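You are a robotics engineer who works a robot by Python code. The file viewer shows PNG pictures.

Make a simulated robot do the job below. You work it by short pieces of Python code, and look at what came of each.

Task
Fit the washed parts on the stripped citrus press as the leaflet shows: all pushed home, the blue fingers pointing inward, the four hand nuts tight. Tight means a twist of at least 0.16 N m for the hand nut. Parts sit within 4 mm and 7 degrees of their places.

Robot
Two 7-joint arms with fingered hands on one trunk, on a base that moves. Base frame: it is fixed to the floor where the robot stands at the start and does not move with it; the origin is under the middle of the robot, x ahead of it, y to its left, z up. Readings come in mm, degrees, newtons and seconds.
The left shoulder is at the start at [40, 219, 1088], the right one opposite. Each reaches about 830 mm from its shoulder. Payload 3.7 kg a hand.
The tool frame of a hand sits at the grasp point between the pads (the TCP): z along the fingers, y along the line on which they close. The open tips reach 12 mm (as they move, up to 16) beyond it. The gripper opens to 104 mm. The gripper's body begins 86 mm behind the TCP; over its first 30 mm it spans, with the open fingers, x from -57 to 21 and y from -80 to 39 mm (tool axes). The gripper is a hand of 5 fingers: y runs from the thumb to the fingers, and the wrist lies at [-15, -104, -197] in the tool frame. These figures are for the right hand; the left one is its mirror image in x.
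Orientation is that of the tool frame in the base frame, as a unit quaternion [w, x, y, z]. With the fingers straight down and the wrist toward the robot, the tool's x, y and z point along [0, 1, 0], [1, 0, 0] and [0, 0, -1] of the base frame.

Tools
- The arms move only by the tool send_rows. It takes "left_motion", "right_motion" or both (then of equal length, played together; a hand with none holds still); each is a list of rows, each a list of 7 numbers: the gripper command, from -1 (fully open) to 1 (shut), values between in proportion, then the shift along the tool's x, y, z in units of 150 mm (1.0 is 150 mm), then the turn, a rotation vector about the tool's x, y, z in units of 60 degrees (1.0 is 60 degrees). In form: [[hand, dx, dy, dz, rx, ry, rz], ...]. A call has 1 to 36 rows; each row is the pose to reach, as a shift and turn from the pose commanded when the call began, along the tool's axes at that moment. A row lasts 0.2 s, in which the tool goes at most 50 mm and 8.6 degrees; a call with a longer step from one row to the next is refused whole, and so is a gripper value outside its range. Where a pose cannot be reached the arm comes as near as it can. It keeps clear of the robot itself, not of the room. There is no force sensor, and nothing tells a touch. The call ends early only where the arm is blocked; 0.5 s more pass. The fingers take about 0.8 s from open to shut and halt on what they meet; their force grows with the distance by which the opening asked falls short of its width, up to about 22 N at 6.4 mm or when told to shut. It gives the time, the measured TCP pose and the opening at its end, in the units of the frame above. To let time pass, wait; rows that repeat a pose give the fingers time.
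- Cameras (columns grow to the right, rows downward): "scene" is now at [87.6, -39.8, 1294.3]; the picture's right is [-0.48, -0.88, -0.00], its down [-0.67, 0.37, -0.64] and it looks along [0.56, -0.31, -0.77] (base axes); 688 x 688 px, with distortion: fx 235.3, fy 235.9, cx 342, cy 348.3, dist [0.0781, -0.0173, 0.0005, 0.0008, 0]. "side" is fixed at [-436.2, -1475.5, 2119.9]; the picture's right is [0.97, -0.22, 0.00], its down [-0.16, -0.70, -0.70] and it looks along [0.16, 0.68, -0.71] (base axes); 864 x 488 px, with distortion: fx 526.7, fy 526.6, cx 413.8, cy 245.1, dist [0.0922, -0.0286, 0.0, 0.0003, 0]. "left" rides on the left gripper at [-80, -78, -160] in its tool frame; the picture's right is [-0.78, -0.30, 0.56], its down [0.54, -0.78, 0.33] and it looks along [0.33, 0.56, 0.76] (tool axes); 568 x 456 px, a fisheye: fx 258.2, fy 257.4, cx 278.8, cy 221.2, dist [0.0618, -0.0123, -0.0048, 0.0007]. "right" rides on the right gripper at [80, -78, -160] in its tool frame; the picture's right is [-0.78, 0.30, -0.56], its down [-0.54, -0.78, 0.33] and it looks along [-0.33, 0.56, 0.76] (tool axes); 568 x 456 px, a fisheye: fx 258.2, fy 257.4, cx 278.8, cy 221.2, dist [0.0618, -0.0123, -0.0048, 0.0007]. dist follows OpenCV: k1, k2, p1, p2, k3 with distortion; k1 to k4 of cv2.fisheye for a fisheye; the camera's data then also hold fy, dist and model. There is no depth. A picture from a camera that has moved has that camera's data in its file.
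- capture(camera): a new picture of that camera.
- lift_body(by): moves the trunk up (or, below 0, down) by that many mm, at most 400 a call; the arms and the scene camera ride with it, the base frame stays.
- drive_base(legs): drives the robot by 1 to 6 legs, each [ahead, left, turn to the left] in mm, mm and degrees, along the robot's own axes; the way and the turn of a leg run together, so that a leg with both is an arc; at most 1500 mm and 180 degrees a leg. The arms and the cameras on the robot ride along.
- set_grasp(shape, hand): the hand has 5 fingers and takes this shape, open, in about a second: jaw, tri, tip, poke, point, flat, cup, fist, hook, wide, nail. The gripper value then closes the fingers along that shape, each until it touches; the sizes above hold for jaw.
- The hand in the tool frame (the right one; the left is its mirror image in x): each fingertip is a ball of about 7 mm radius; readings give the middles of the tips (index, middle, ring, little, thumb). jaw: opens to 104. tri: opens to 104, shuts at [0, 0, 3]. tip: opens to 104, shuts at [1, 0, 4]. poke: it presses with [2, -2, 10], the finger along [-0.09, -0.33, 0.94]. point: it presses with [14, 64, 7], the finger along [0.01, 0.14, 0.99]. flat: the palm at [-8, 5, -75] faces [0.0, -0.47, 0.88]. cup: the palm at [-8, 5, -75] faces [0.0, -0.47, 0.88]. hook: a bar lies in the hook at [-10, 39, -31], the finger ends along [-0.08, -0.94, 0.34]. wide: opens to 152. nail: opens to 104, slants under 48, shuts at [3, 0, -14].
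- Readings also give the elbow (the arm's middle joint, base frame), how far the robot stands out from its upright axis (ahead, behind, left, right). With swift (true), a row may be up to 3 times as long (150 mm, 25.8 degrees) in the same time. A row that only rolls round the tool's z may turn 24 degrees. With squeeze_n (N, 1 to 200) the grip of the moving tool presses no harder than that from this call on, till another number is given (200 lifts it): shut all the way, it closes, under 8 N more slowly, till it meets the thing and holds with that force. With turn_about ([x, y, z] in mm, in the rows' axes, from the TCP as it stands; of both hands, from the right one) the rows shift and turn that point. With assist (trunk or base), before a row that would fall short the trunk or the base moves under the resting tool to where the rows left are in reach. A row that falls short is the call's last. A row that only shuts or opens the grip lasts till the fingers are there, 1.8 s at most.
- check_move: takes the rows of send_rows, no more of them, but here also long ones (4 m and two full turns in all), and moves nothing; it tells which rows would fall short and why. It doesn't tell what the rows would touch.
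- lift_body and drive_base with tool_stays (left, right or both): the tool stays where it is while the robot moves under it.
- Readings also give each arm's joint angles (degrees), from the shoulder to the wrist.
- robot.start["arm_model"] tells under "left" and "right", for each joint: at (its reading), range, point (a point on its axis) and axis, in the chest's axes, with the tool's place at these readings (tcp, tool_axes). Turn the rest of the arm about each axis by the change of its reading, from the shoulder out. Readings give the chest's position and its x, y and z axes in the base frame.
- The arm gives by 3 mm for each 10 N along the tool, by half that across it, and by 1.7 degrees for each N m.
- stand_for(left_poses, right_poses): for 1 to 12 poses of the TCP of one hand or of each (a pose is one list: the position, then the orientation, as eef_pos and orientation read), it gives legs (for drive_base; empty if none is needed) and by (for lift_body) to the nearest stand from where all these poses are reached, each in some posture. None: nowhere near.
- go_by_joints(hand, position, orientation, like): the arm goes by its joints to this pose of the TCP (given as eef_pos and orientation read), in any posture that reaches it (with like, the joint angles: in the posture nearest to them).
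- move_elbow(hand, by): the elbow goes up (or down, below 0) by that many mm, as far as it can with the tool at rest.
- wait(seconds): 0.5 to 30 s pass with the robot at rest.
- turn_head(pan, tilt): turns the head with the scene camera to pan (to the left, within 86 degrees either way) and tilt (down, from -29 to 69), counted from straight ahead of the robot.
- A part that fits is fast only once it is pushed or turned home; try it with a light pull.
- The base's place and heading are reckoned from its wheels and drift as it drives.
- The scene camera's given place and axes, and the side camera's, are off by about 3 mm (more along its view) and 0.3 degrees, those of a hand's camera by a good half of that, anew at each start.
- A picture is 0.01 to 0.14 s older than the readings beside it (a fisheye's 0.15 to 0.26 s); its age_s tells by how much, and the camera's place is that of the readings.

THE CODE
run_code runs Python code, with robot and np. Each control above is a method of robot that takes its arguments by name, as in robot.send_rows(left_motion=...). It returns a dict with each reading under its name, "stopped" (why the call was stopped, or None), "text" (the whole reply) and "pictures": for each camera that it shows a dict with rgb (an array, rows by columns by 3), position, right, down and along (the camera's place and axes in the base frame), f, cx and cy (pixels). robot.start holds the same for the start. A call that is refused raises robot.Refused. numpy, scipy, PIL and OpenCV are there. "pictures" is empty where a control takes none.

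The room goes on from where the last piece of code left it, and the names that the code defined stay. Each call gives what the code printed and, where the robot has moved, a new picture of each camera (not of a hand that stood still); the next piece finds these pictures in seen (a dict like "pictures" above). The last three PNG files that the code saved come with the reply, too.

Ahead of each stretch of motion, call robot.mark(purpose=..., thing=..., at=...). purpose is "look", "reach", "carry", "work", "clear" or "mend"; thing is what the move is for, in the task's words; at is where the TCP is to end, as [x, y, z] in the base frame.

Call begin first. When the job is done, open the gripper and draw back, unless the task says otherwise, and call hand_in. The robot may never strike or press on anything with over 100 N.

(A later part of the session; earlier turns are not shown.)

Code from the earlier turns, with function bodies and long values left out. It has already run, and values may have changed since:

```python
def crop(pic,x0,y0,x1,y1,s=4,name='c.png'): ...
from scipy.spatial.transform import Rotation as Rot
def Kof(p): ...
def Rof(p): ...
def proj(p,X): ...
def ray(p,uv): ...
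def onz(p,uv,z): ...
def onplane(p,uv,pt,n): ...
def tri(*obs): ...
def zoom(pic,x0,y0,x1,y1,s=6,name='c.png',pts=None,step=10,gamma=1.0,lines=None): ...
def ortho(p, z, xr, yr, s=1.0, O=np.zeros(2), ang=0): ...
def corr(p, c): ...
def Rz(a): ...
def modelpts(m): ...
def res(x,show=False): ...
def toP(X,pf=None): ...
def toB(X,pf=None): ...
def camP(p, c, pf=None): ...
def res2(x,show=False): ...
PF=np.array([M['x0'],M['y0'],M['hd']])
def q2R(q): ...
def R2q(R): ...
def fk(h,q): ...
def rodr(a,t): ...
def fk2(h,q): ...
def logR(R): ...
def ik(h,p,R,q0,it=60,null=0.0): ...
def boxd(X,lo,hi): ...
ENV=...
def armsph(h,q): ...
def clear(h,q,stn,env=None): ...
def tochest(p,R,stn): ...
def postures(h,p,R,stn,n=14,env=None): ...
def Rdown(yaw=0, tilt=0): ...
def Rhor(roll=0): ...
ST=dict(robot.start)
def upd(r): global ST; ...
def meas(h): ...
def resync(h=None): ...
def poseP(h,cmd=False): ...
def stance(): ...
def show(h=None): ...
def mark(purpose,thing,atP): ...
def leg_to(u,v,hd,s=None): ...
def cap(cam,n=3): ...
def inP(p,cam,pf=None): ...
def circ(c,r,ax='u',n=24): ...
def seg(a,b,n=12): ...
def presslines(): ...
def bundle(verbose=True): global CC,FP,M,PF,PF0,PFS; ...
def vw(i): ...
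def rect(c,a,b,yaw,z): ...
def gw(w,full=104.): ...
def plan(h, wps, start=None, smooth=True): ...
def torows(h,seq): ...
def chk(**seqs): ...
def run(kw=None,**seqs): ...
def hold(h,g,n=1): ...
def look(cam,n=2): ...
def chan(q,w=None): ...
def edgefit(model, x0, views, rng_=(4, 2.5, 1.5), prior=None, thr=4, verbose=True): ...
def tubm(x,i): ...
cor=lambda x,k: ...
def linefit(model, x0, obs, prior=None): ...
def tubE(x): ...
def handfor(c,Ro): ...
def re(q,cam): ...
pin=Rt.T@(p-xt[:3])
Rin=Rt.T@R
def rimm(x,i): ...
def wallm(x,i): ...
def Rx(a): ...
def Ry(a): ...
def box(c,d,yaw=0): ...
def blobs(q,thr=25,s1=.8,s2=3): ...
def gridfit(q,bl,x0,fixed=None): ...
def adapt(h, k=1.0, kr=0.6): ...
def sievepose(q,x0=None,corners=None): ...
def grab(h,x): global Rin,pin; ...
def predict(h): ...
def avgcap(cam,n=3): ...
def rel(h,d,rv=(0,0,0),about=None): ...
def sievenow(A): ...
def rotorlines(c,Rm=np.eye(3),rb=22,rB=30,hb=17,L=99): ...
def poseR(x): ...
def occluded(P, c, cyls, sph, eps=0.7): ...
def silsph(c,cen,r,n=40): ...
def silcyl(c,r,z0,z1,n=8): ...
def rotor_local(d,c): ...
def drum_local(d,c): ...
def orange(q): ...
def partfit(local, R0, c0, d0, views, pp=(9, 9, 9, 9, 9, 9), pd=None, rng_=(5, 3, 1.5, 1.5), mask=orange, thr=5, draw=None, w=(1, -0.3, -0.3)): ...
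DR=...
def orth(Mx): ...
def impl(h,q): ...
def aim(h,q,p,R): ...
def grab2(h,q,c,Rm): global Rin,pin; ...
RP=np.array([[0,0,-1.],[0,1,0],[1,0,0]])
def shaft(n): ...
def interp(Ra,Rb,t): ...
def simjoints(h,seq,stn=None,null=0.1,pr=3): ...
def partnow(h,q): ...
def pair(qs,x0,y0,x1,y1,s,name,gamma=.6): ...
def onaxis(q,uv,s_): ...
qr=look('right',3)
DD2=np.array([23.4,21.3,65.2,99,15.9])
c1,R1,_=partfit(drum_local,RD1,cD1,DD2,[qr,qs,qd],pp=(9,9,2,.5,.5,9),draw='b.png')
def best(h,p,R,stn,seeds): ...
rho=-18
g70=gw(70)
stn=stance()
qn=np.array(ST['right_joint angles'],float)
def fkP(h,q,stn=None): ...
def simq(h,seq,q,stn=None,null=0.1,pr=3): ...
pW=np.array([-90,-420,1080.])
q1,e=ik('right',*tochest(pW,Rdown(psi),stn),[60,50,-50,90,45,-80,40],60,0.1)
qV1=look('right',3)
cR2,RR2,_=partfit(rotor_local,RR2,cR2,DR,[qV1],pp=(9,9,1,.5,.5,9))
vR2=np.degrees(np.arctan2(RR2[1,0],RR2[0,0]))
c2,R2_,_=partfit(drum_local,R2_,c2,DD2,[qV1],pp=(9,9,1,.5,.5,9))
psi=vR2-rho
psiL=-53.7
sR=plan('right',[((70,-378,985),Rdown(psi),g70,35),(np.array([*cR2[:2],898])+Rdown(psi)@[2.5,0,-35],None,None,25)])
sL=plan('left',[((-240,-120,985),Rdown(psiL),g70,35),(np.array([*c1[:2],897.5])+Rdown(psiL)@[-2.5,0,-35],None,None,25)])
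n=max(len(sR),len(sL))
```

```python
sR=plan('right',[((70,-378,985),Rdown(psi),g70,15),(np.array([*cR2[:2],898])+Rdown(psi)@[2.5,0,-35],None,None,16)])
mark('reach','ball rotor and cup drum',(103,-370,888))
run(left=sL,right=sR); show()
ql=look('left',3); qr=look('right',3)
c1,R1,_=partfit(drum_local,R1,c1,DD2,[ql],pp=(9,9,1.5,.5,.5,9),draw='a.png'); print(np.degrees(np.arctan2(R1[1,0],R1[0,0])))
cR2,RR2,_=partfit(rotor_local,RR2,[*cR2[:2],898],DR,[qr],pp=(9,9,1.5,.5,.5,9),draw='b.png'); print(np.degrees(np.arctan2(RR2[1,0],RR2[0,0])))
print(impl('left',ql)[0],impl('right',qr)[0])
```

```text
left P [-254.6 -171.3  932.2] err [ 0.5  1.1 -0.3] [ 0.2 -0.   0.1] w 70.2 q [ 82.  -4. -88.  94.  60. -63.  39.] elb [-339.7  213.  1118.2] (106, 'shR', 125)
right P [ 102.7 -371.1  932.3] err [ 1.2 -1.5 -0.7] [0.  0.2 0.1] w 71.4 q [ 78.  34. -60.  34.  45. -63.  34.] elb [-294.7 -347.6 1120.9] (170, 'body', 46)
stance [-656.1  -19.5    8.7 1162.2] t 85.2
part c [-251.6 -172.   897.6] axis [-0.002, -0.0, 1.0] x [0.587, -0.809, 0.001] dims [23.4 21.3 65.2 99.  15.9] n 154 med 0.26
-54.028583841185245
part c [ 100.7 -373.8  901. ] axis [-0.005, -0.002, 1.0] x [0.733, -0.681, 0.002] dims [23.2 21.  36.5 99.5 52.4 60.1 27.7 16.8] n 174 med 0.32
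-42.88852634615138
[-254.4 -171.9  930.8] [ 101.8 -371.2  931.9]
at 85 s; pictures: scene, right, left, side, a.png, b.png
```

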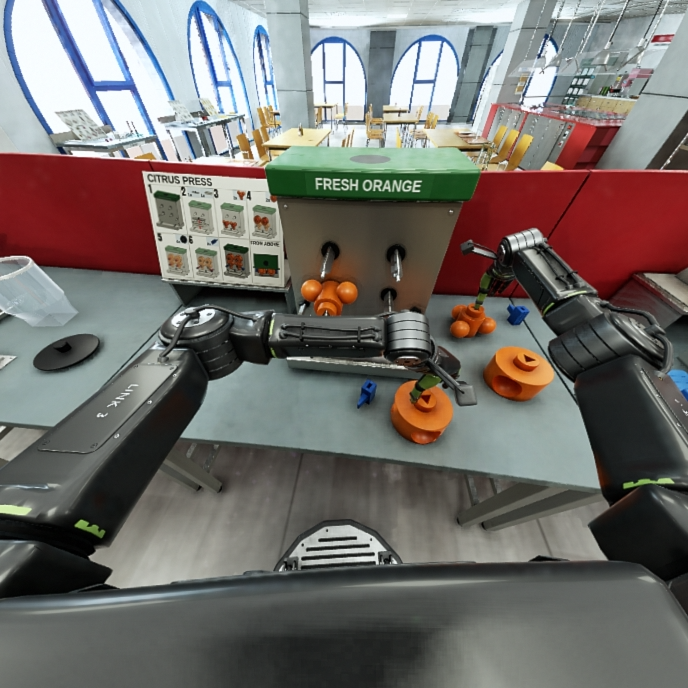

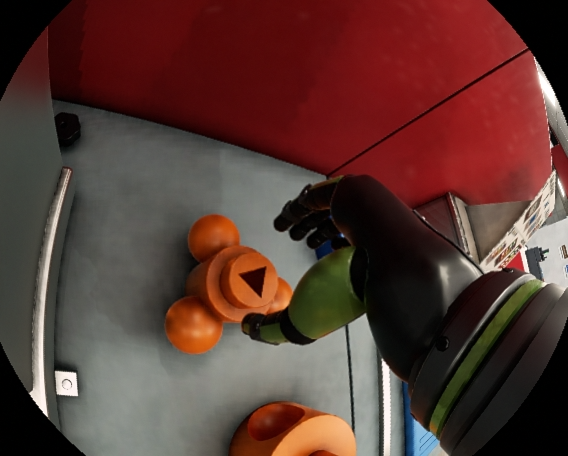

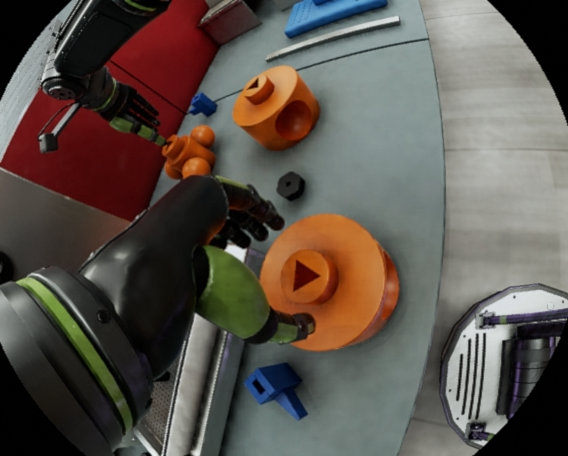

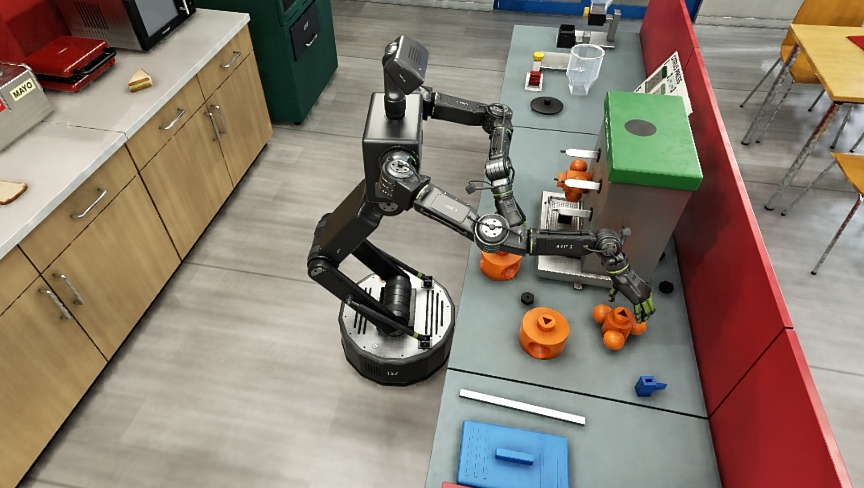

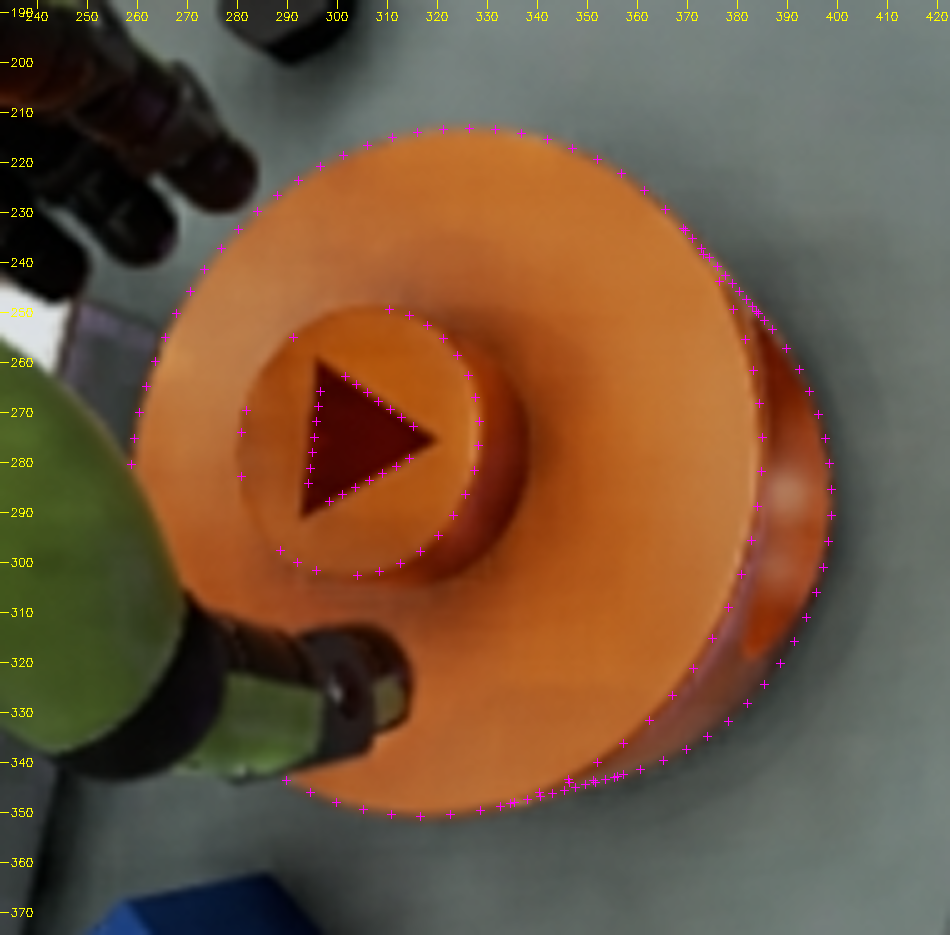

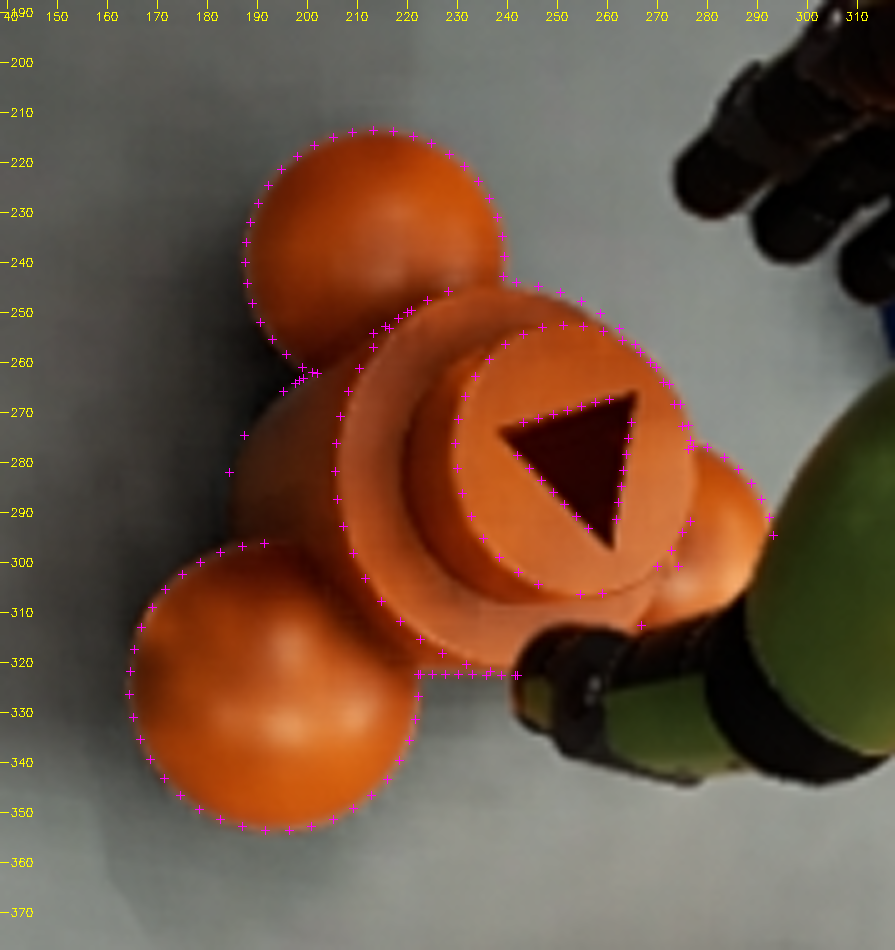

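```python
cR2,RR2,_=partfit(rotor_local,RR2,[*cR2[:2],899],DR,[qr],pp=(9,9,.15,.3,.3,9))
qHoverR=qr; qHoverL=ql
pL,RL=aim('left',ql,c1+Rdown(psiL)@[-2.5,0,9.5],Rdown(psiL)); pR,RR_=aim('right',qr,cR2+Rdown(psi)@[2.5,0,10],Rdown(psi))
sL=plan('left',[(pL+[0,0,12],RL,None,17),(pL,RL,None,8)]); sR=plan('right',[(pR+[0,0,12],RR_,None,17),(pR,RR_,None,8)])
run(left=sL,right=sR); show()
run({'squeeze_n':22},left=hold('left',1.0),right=hold('right',1.0)); show()
mark('carry','ball rotor',shaft('LR')+[-93,0,0])
run(left=plan('left',[(pL+[0,0,30],None,None,12)]),right=plan('right',[(pR+[0,0,30],None,None,12)])); show()
ql=look('left',3); qr=look('right',3)
cl_,Rl_,_=partfit(drum_local,R1,c1+[0,0,30],DD2,[ql],draw='a.png'); grab2('left',ql,cl_,Rl_); HL=(pin,Rin)
cr_,Rr_,_=partfit(rotor_local,RR2,cR2+[0,0,30],DR,[qr],draw='b.png'); grab2('right',qr,cr_,Rr_); HR=(pin,Rin)
print(ST['left_fingertips'],ST['right_fingertips'])
```

```text
part c [ 100.7 -373.8  900.9] axis [-0.004, -0.003, 1.0] x [0.733, -0.681, 0.002] dims [23.2 21.  36.5 99.5 52.4 60.1 27.7 16.8] n 174 med 0.31
left P [-253.1 -174.3  888. ] err [ 1.3 -0.4 -1.8] [-0.1 -0.   0.1] w 70.1 q [ 77.  -4. -91.  92.  55. -59.  39.] elb [-343.   211.7 1092.3] (103, 'shR', 122)
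right P [ 100.9 -370.6  891.4] err [-0.5 -0.7 -0.6] [0.1 0.2 0.1] w 71.4 q [ 76.  33. -62.  31.  47. -58.  35.] elb [-293.8 -342.4 1102.1] (167, 'body', 46)
stance [-656.5  -19.5    8.7 1162.3] t 87.4
left P [-254.9 -174.   889.6] err [-0.5 -0.  -0.2] [-0.1  0.1  0.1] w 36.2 q [ 77.  -4. -91.  92.  55. -59.  39.] elb [-343.   211.7 1092.3] (103, 'shR', 122)
right P [ 100.1 -370.5  891. ] err [-1.4 -0.6 -1. ] [0.1 0.2 0.1] w 36.7 q [ 75.  33. -62.  32.  47. -58.  35.] elb [-296.7 -346.1 1102.9] (168, 'body', 46)
stance [-656.5  -19.3    8.7 1162.3] t 89.7
left P [-253.2 -173.7  918.5] err [ 1.2  0.2 -1.3] [0.  0.2 0.1] w 34.7 q [ 80.  -4. -89.  93.  58. -62.  38.] elb [-340.5  215.9 1108.8] (105, 'shR', 121)
right P [ 102.  -370.8  921.5] err [ 0.5 -0.9 -0.5] [0.1 0.4 0.1] w 36.1 q [ 78.  34. -62.  34.  46. -62.  35.] elb [-297.3 -349.4 1113.9] (171, 'body', 47)
stance [-653.7  -20.2    8.7 1162.6] t 91.0
part c [-250.7 -172.6  924.7] axis [0.008, -0.013, 1.0] x [0.605, -0.796, -0.015] dims [23.4 21.3 65.2 99.  15.9] n 141 med 0.29
part in tool [ 2.7 -0.3 -8.2] axis [-0.006, 0.01, -1.0]
part c [ 102.2 -374.3  930. ] axis [0.002, -0.005, 1.0] x [0.739, -0.674, -0.005] dims [23.2 21.  36.5 99.5 52.4 60.1 27.7 16.8] n 154 med 0.33
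part in tool [ -0.9   1.7 -10.4] axis [-0.003, -0.0, -1.0]
[[-5.8, 24.9, 3.5], [12.1, 24.8, 3.6], [28.3, 19.0, 0.4], [42.2, 20.6, -12.4], [-0.2, -30.7, 2.5]] [[5.7, 26.6, 4.4], [-11.8, 27.0, 3.9], [-26.9, 19.5, -0.2], [-42.4, 20.8, -11.9], [-0.2, -27.7, 3.1]]
at 91 s; pictures: scene, right, left, side, a.png, b.png
```

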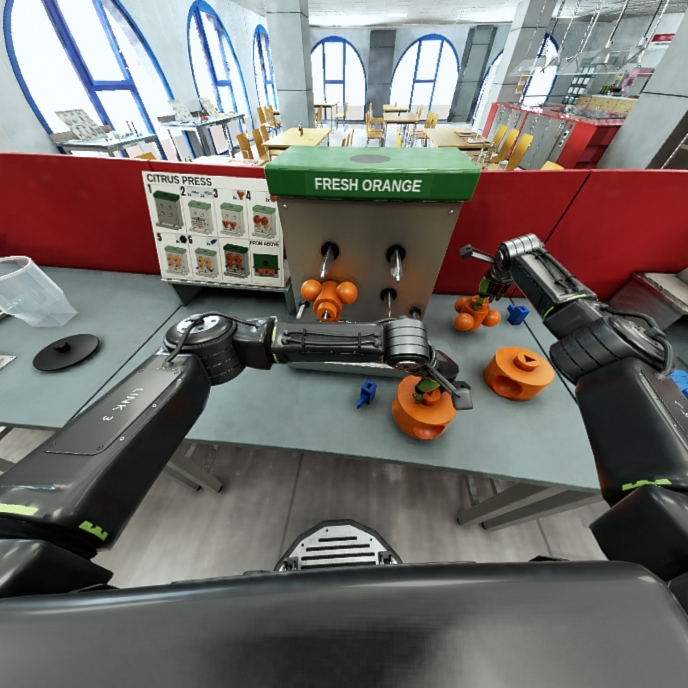

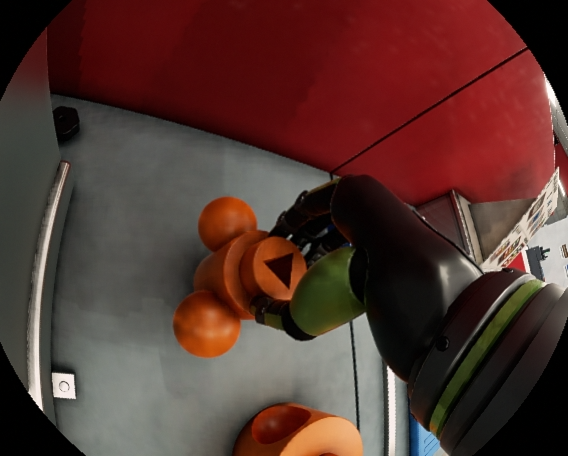

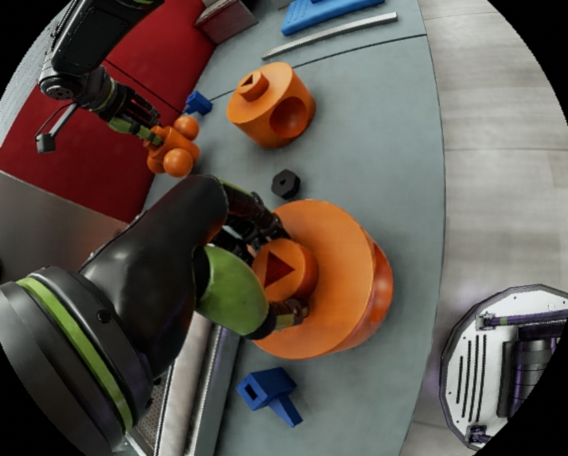

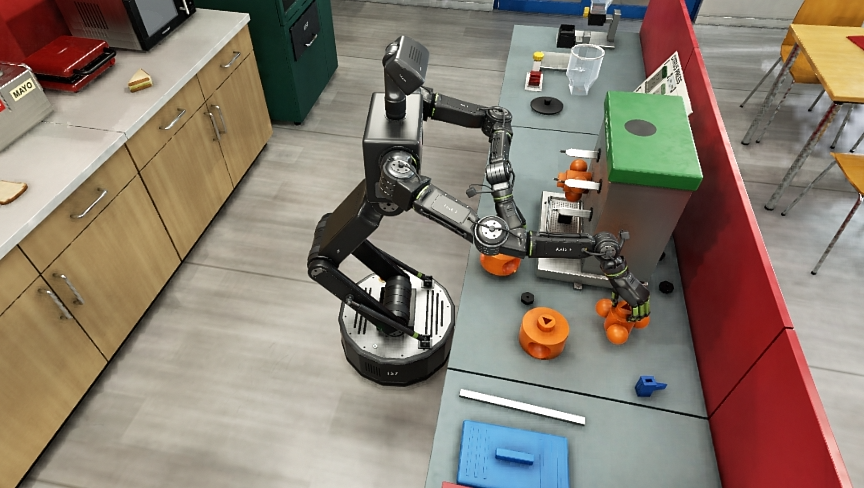

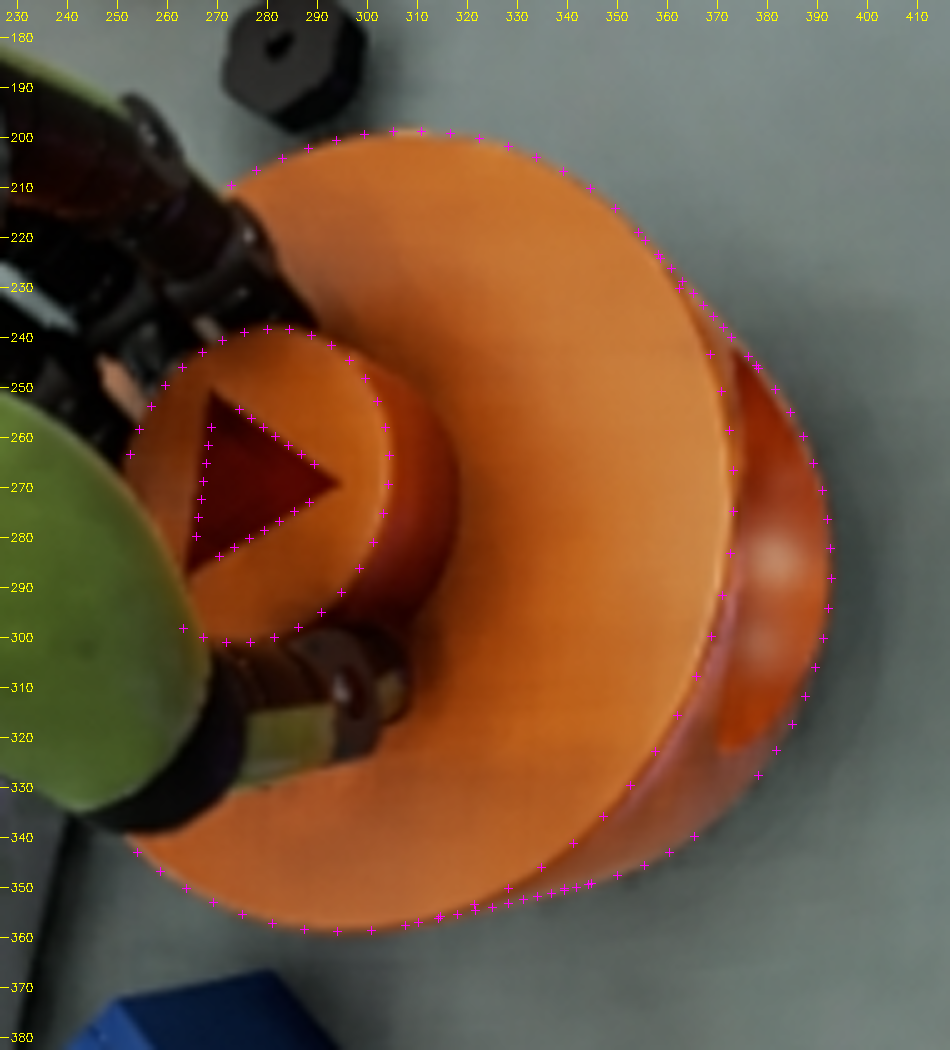

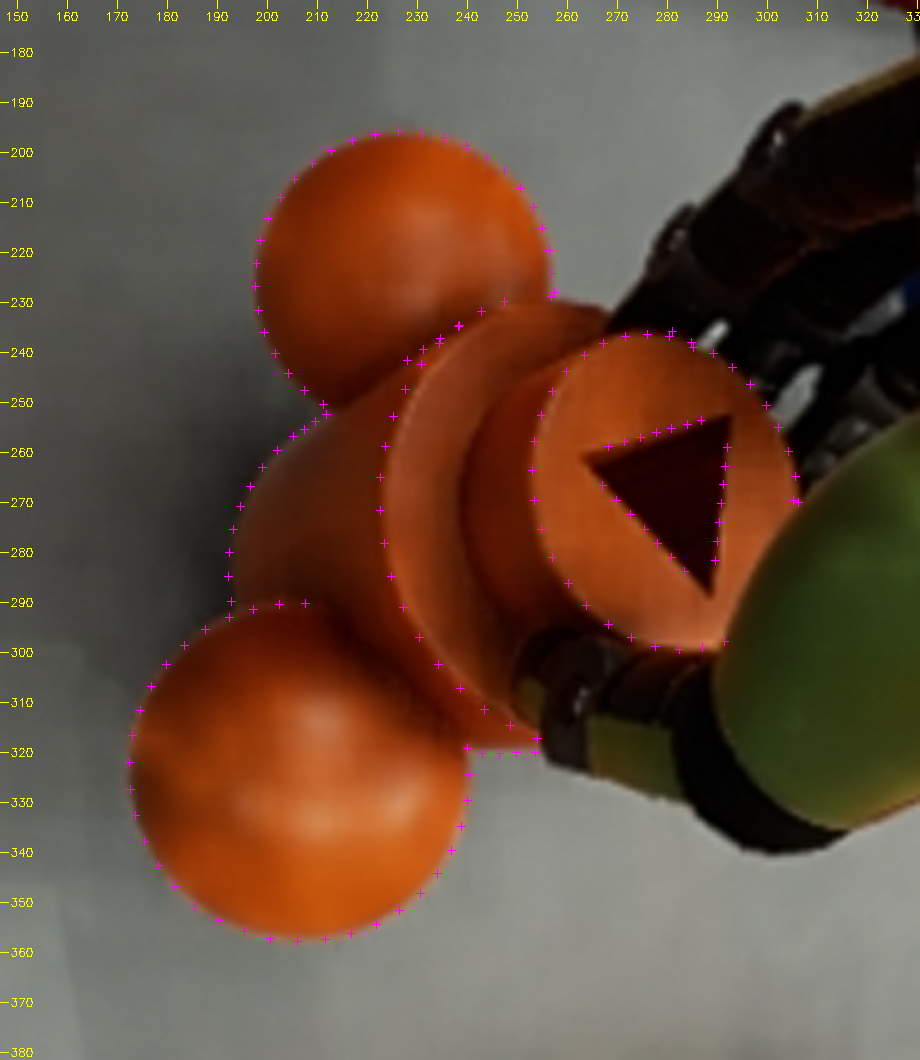

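```python
sd=[[50,30,-60,90,50,-60,10],[40,25,-85,105,-90,-75,88],[20,20,-20,110,-60,-29,70]]
tasks=[('right',(-245,-78,999),Rhor(rho)),('right',(-93,-78,999),Rhor(rho)),
('left',(-245,78,1112),Rhor(0)),('left',(-93,78,1112),Rhor(0)),
('right',(-106,-443,887),Rdown(22)),('right',(-245,-78,1112),Rhor(0)),('right',(-93,-78,1112),Rhor(0)),('left',(41,278,812),Rdown(0,15)),('right',(-153,-299,812),Rdown(0))]
for u in(-700,-740):
  for v in(-25,):
    for hd in(0,8.7):
      for z in (1163,1225):
        stn=np.array([u,v,hd,z]); print(stn,[best(h,np.array(p,float),R,stn,sd)[0] for h,p,R in tasks])
for stn in([-720,-25,4,1163],[-720,-25,4,1225]):
  for z in(999,1112):
    print(stn,z,[(ro,best('right',np.array([-115,-78,z],float),Rhor(ro),np.array(stn,float),sd+[[60,60,-40,100,-20,-60,90]])[0]) for ro in range(-180,181,30)])
```

```text
[-700  -25    0 1163] [28, 24, 12, 42, 64, 17, 42, 33, 48]
[-700  -25    0 1225] [35, 24, 21, 42, 59, 25, 42, 10, 55]
[-700.   -25.     8.7 1163. ] [23, 23, 18, 41, 62, 11, 38, -9, 40]
[-700.   -25.     8.7 1225. ] [35, 24, 26, 41, 68, 19, 42, -9, 48]
[-740  -25    0 1163] [34, 24, 19, 42, 48, 23, 42, -9, 58]
[-740  -25    0 1225] [35, 25, 27, 42, 42, 31, 41, -9, 62]
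[-740.   -25.     8.7 1163. ] [29, 24, 26, 38, 60, 17, 42, -9, 50]
[-740.   -25.     8.7 1225. ] [35, 24, 33, 37, 54, 25, 42, -9, 57]
[-720, -25, 4, 1163] 999 [(-180, 37), (-150, 33), (-120, 32), (-90, 35), (-60, 31), (-30, 30), (0, 18), (30, 20), (60, 18), (90, 4), (120, -6), (150, 21), (180, 37)]
[-720, -25, 4, 1163] 1112 [(-180, 36), (-150, 32), (-120, 29), (-90, 28), (-60, 31), (-30, 36), (0, 41), (30, 33), (60, 21), (90, 12), (120, 5), (150, 23), (180, 36)]
[-720, -25, 4, 1225] 999 [(-180, 38), (-150, 37), (-120, 37), (-90, 42), (-60, 31), (-30, 30), (0, 18), (30, 20), (60, 15), (90, 2), (120, -9), (150, 21), (180, 38)]
[-720, -25, 4, 1225] 1112 [(-180, 36), (-150, 32), (-120, 30), (-90, 31), (-60, 36), (-30, 42), (0, 47), (30, 34), (60, 19), (90, 7), (120, 2), (150, 22), (180, 36)]
at 91 s; pictures: none, as the robot has not moved
```

```python
sL=plan('left',[((-255,-150,1000),None,None,25),((-250,-40,1040),None,None,35),((-240,215,1040),Rdown(-45),None,40)])
sR=plan('right',[((85,-365,1010),None,None,20),((-60,-335,1035),Rdown(psi*.7,20),None,20)])
print(len(sL),len(sR)); simjoints('left',sL); simjoints('right',sR)
run(left=sL,right=sR); show()
lg=leg_to(-720,-25,4); print(lg)
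r=upd(robot.drive_base(legs=[lg])); resync(); show()
qs=look('scene',3); ql=look('left',3); qr=look('right',3)
zoom(qs,230,180,500,440,4,'a.png',lines=presslines()); zoom(ql,0,0,568,456,2,'b.png',lines=presslines())
```

```text
16 14
0 [ 82.  -3. -87.  95.  60. -64.  39.] 0.0 (107, 'shR', 123)
3 [ 88.   1. -82.  98.  67. -68.  37.] 0.0 (116, 'shR', 125)
6 [ 91.  14. -79. 107.  75. -69.  32.] 0.0 (140, 'shR', 140)
9 [ 90.  31. -76. 115.  81. -69.  25.] 0.0 (165, 'shL', 131)
12 [ 88.  49. -73. 117.  88. -68.  12.] 0.0 (188, 'shL', 164)
15 [ 86.  59. -71. 114.  94. -69.   2.] 0.0 (198, 'shL', 210)
0 [ 78.  36. -62.  39.  46. -64.  37.] 0.0 (174, 'body', 45)
3 [ 82.  39. -61.  45.  47. -72.  38.] 0.0 (175, 'body', 42)
6 [ 79.  50. -62.  70.  46. -76.  48.] 0.0 (188, 'body', 31)
9 [ 74.  62. -63.  95.  42. -77.  59.] 0.0 (199, 'lid', 77)
12 [ 71.  71. -63. 113.  36. -76.  68.] 0.0 (204, 'shR', 112)
13 [ 71.  72. -64. 114.  36. -76.  68.] 0.0 (204, 'shR', 113)
left P [-240.6  215.  1039.1] err [-0.6 -0.  -0.9] [-0.1  0.1  0.1] w 34.3 q [ 83.  58. -67. 114.  92. -70.   2.] elb [-512.4  488.1 1155.1] (198, 'shL', 211)
right P [ -58.5 -335.4 1032.8] err [ 1.5 -0.4 -2.2] [ 0.1  0.2 -0.2] w 36.1 q [ 67.  71. -59. 114.  35. -77.  68.] elb [-430.4 -504.9 1131.3] (204, 'shR', 112)
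stance [-655.8  -18.     8.7 1166. ] t 95.2
[-64.57365394451004, 0.13326457970531924, -4.730744081188213]
left P [-287.9  170.5 1041.3] err [0. 0. 0.] [0. 0. 0.] w 34.4 q [ 83.  58. -67. 114.  92. -70.   2.] elb [-535.9  466.5 1151.4] (198, 'shL', 218)
right P [-155.  -392.2 1033.8] err [0. 0. 0.] [0. 0. 0.] w 36.5 q [ 67.  71. -59. 114.  35. -77.  68.] elb [-536.8 -530.  1130. ] (204, 'shR', 196)
stance [-724.   -26.1    4.  1165.8] t 96.8
at 97 s; pictures: scene, right, left, side, a.png, b.png
```

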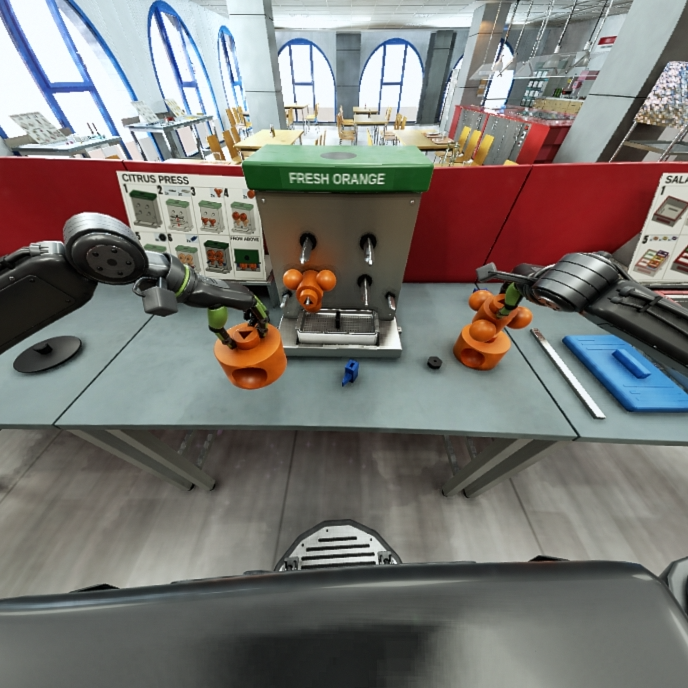

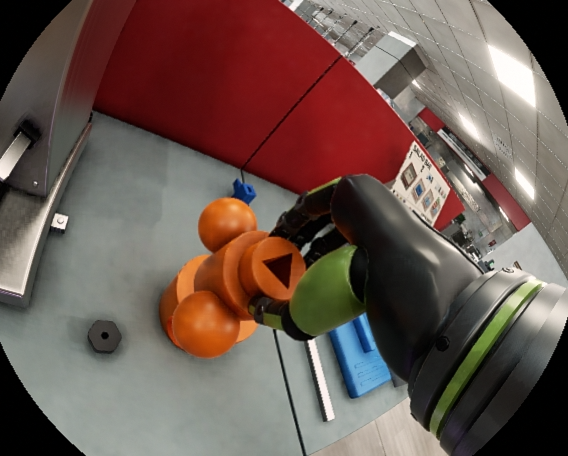

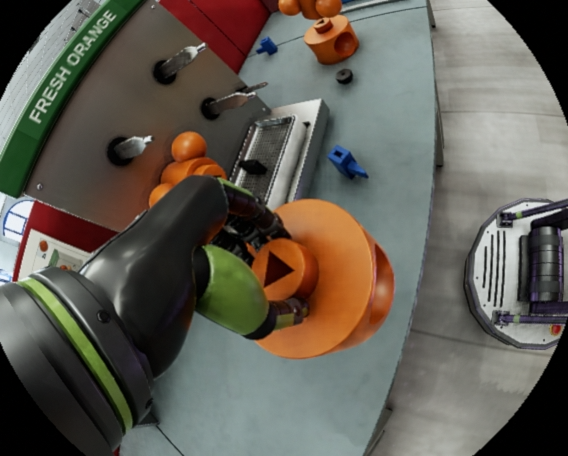

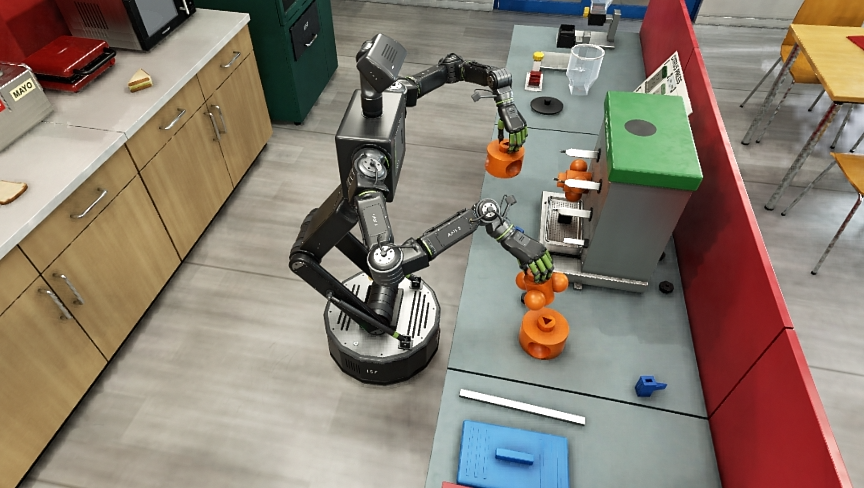

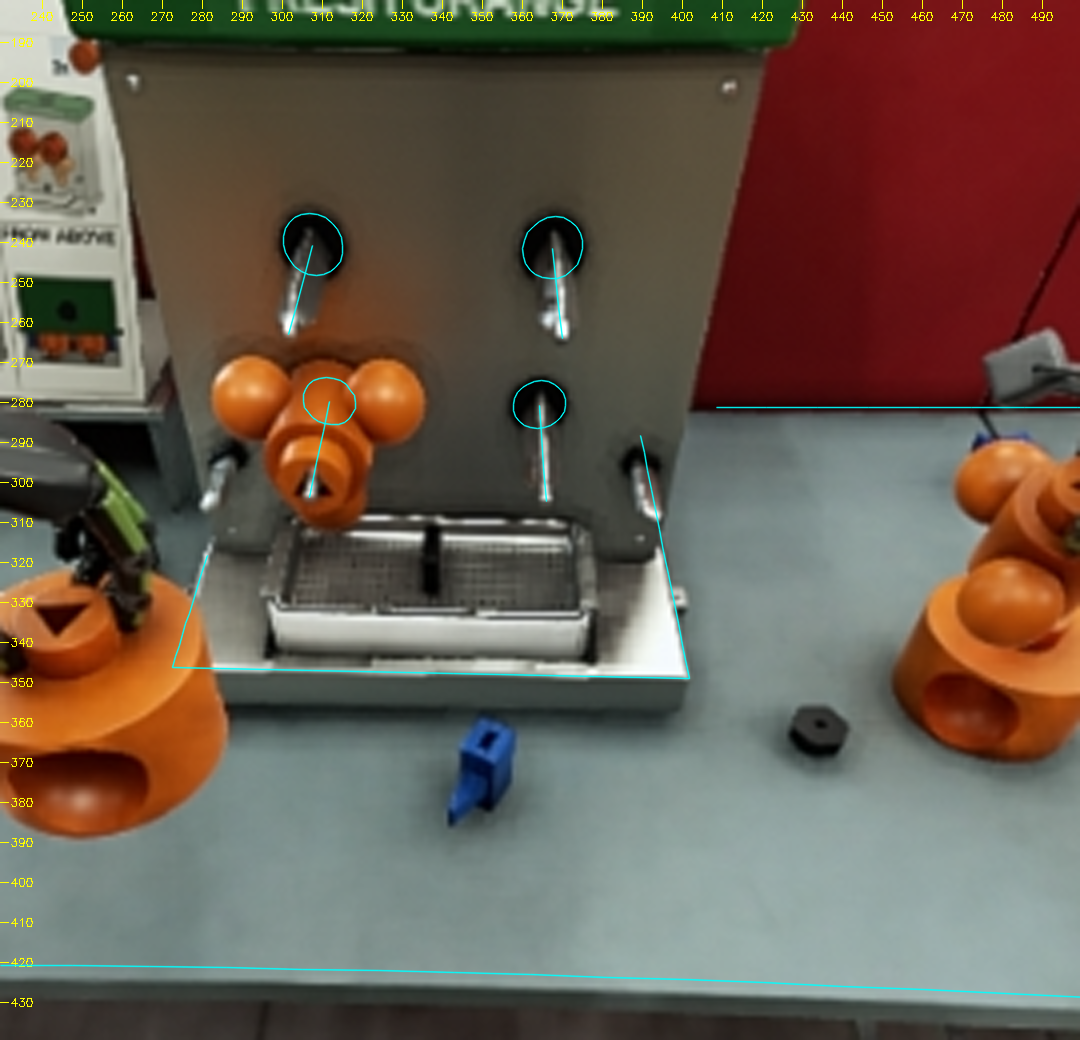

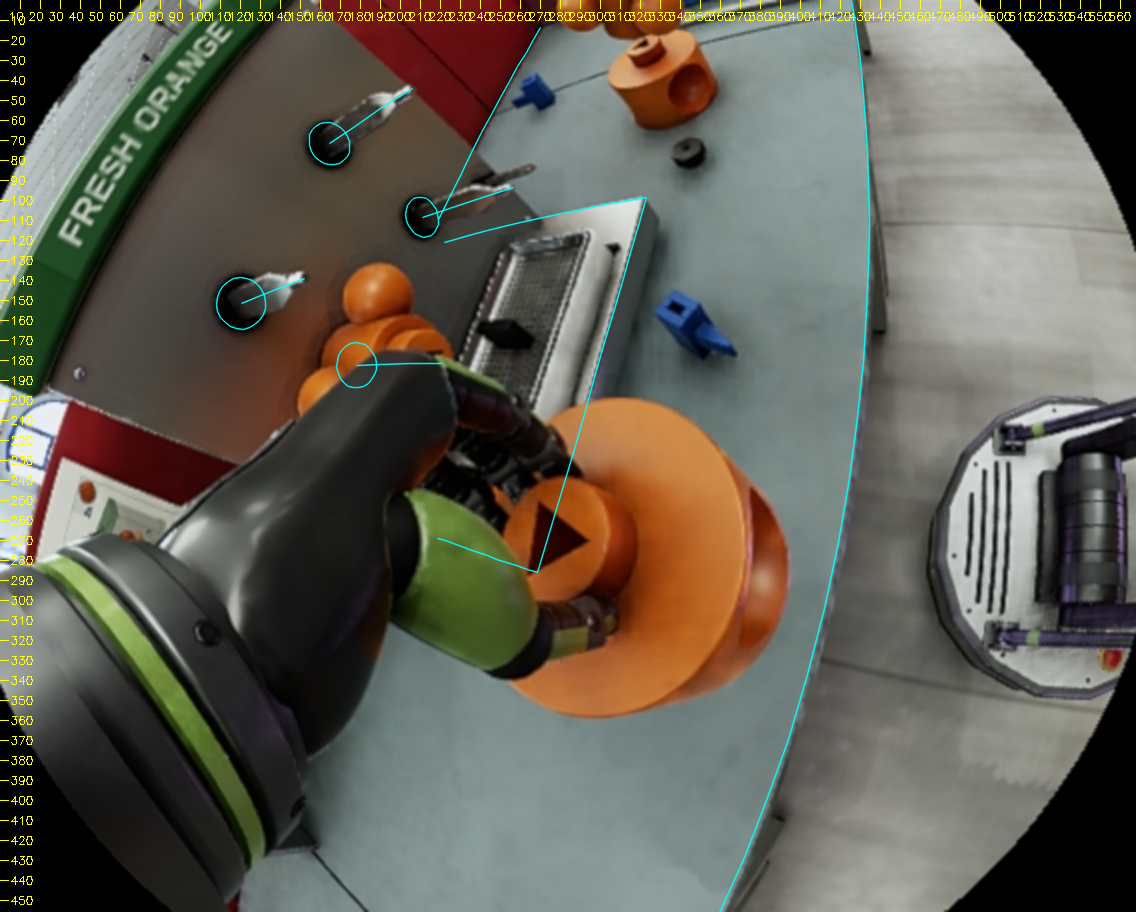

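```python
def use(H):
    global pin,Rin
    pin,Rin=H
def partpts(kind):
    if kind=='rotor': return np.concatenate([circ((0,0,-99),37,'z',12),circ((0,0,-60),80,'z',24),circ((0,0,-85),62,'z',24)])
    return np.concatenate([circ((0,0,-99),65,'z',24),circ((0,0,-21),65,'z',24)])
def partclear(seq,kind,env=None):
    o=[]
    for p,R,g in seq:
        Rm=R@Rin.T; X=partpts(kind)@Rm.T+p-Rm@pin; ds={k:boxd(X,*b).min() for k,b in (env or ENV).items()}; k=min(ds,key=ds.get); o.append((k,round(ds[k])))
    print(o)
use(HR); pt,Rt=handfor(shaft('LR')+[-250,0,0],RP); print(shaft('LR'),pt)
p0,R0=poseP('right',True); Rm_=R0@Rot.from_rotvec(.55*logR(R0.T@Rt)).as_matrix()
sR=plan('right',[((-255,-255,1015),Rm_,None,35,7),(pt,Rt,None,32,6)])
partclear(sR,'rotor'); simjoints('right',sR)
run(right=sR); show('right')
qr=look('right',3); ql=look('left',3); qs=look('scene',3)
c_,R_=partnow('right',qr); c_,R_,_=partfit(rotor_local,R_,c_,DR,[qr],draw='a.png'); grab2('right',qr,c_,R_); HR=(pin,Rin)
c3,R3,_=partfit(rotor_local,R_,c_,DR,[qr,ql,qs])
zoom(qr,100,100,400,400,3.5,'b.png',lines=presslines()); zoom(ql,150,20,400,220,4,'c.png',lines=presslines())
```

```text
[  0.  -78.3 999.4] [-239.6  -78.   997.5]
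[('counter', 137), ('counter', 134), ('counter', 131), ('counter', 128), ('plate', 123), ('plate', 120), ('shR', 116), ('shR', 96), ('shR', 74), ('shR', 52), ('shR', 39), ('shR', 32), ('shR', 33), ('shR', 33)]
0 [ 64.  74. -61. 121.  27. -75.  74.] 0.0 (205, 'shR', 200)
3 [ 53.  74. -66. 137.  -5. -79.  87.] 0.0 (180, 'counter', 242)
6 [ 39.  67. -73. 142. -42. -84.  89.] 0.0 (114, 'counter', 193)
9 [ 32.  50. -75. 130. -69. -79.  84.] 0.0 (96, 'counter', 130)
12 [ 31.  38. -76. 115. -89. -72.  87.] 0.0 (116, 'counter', 69)
13 [ 30.  36. -75. 113. -91. -71.  88.] 0.0 (117, 'counter', 64)
right P [-240.3  -77.6  996.7] err [-0.7  0.4 -0.8] [0.1 0.3 0.1] w 36.2 q [ 42.  38. -90. 114. -85. -82.  88.] elb [-478.9 -407.5  971.3] (119, 'counter', 66)
stance [-721.6  -23.7    4.  1166.5] t 100.8
part c [-250.3  -80.1  998.6] axis [-0.997, -0.043, 0.061] x [0.062, -0.014, 0.998] dims [23.2 21.  36.5 99.5 52.4 60.1 27.7 16.8] n 118 med 0.27
part in tool [-1.3  1.7 -9.5] axis [-0.059, 0.039, -0.997]
part c [-250.1  -80.3  998.7] axis [-0.996, -0.068, 0.061] x [0.06, 0.012, 0.998] dims [23.2 21.  36.5 99.5 52.4 60.1 27.7 16.8] n 272 med 0.55
at 101 s; pictures: scene, right, side, a.png, b.png, c.png
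```

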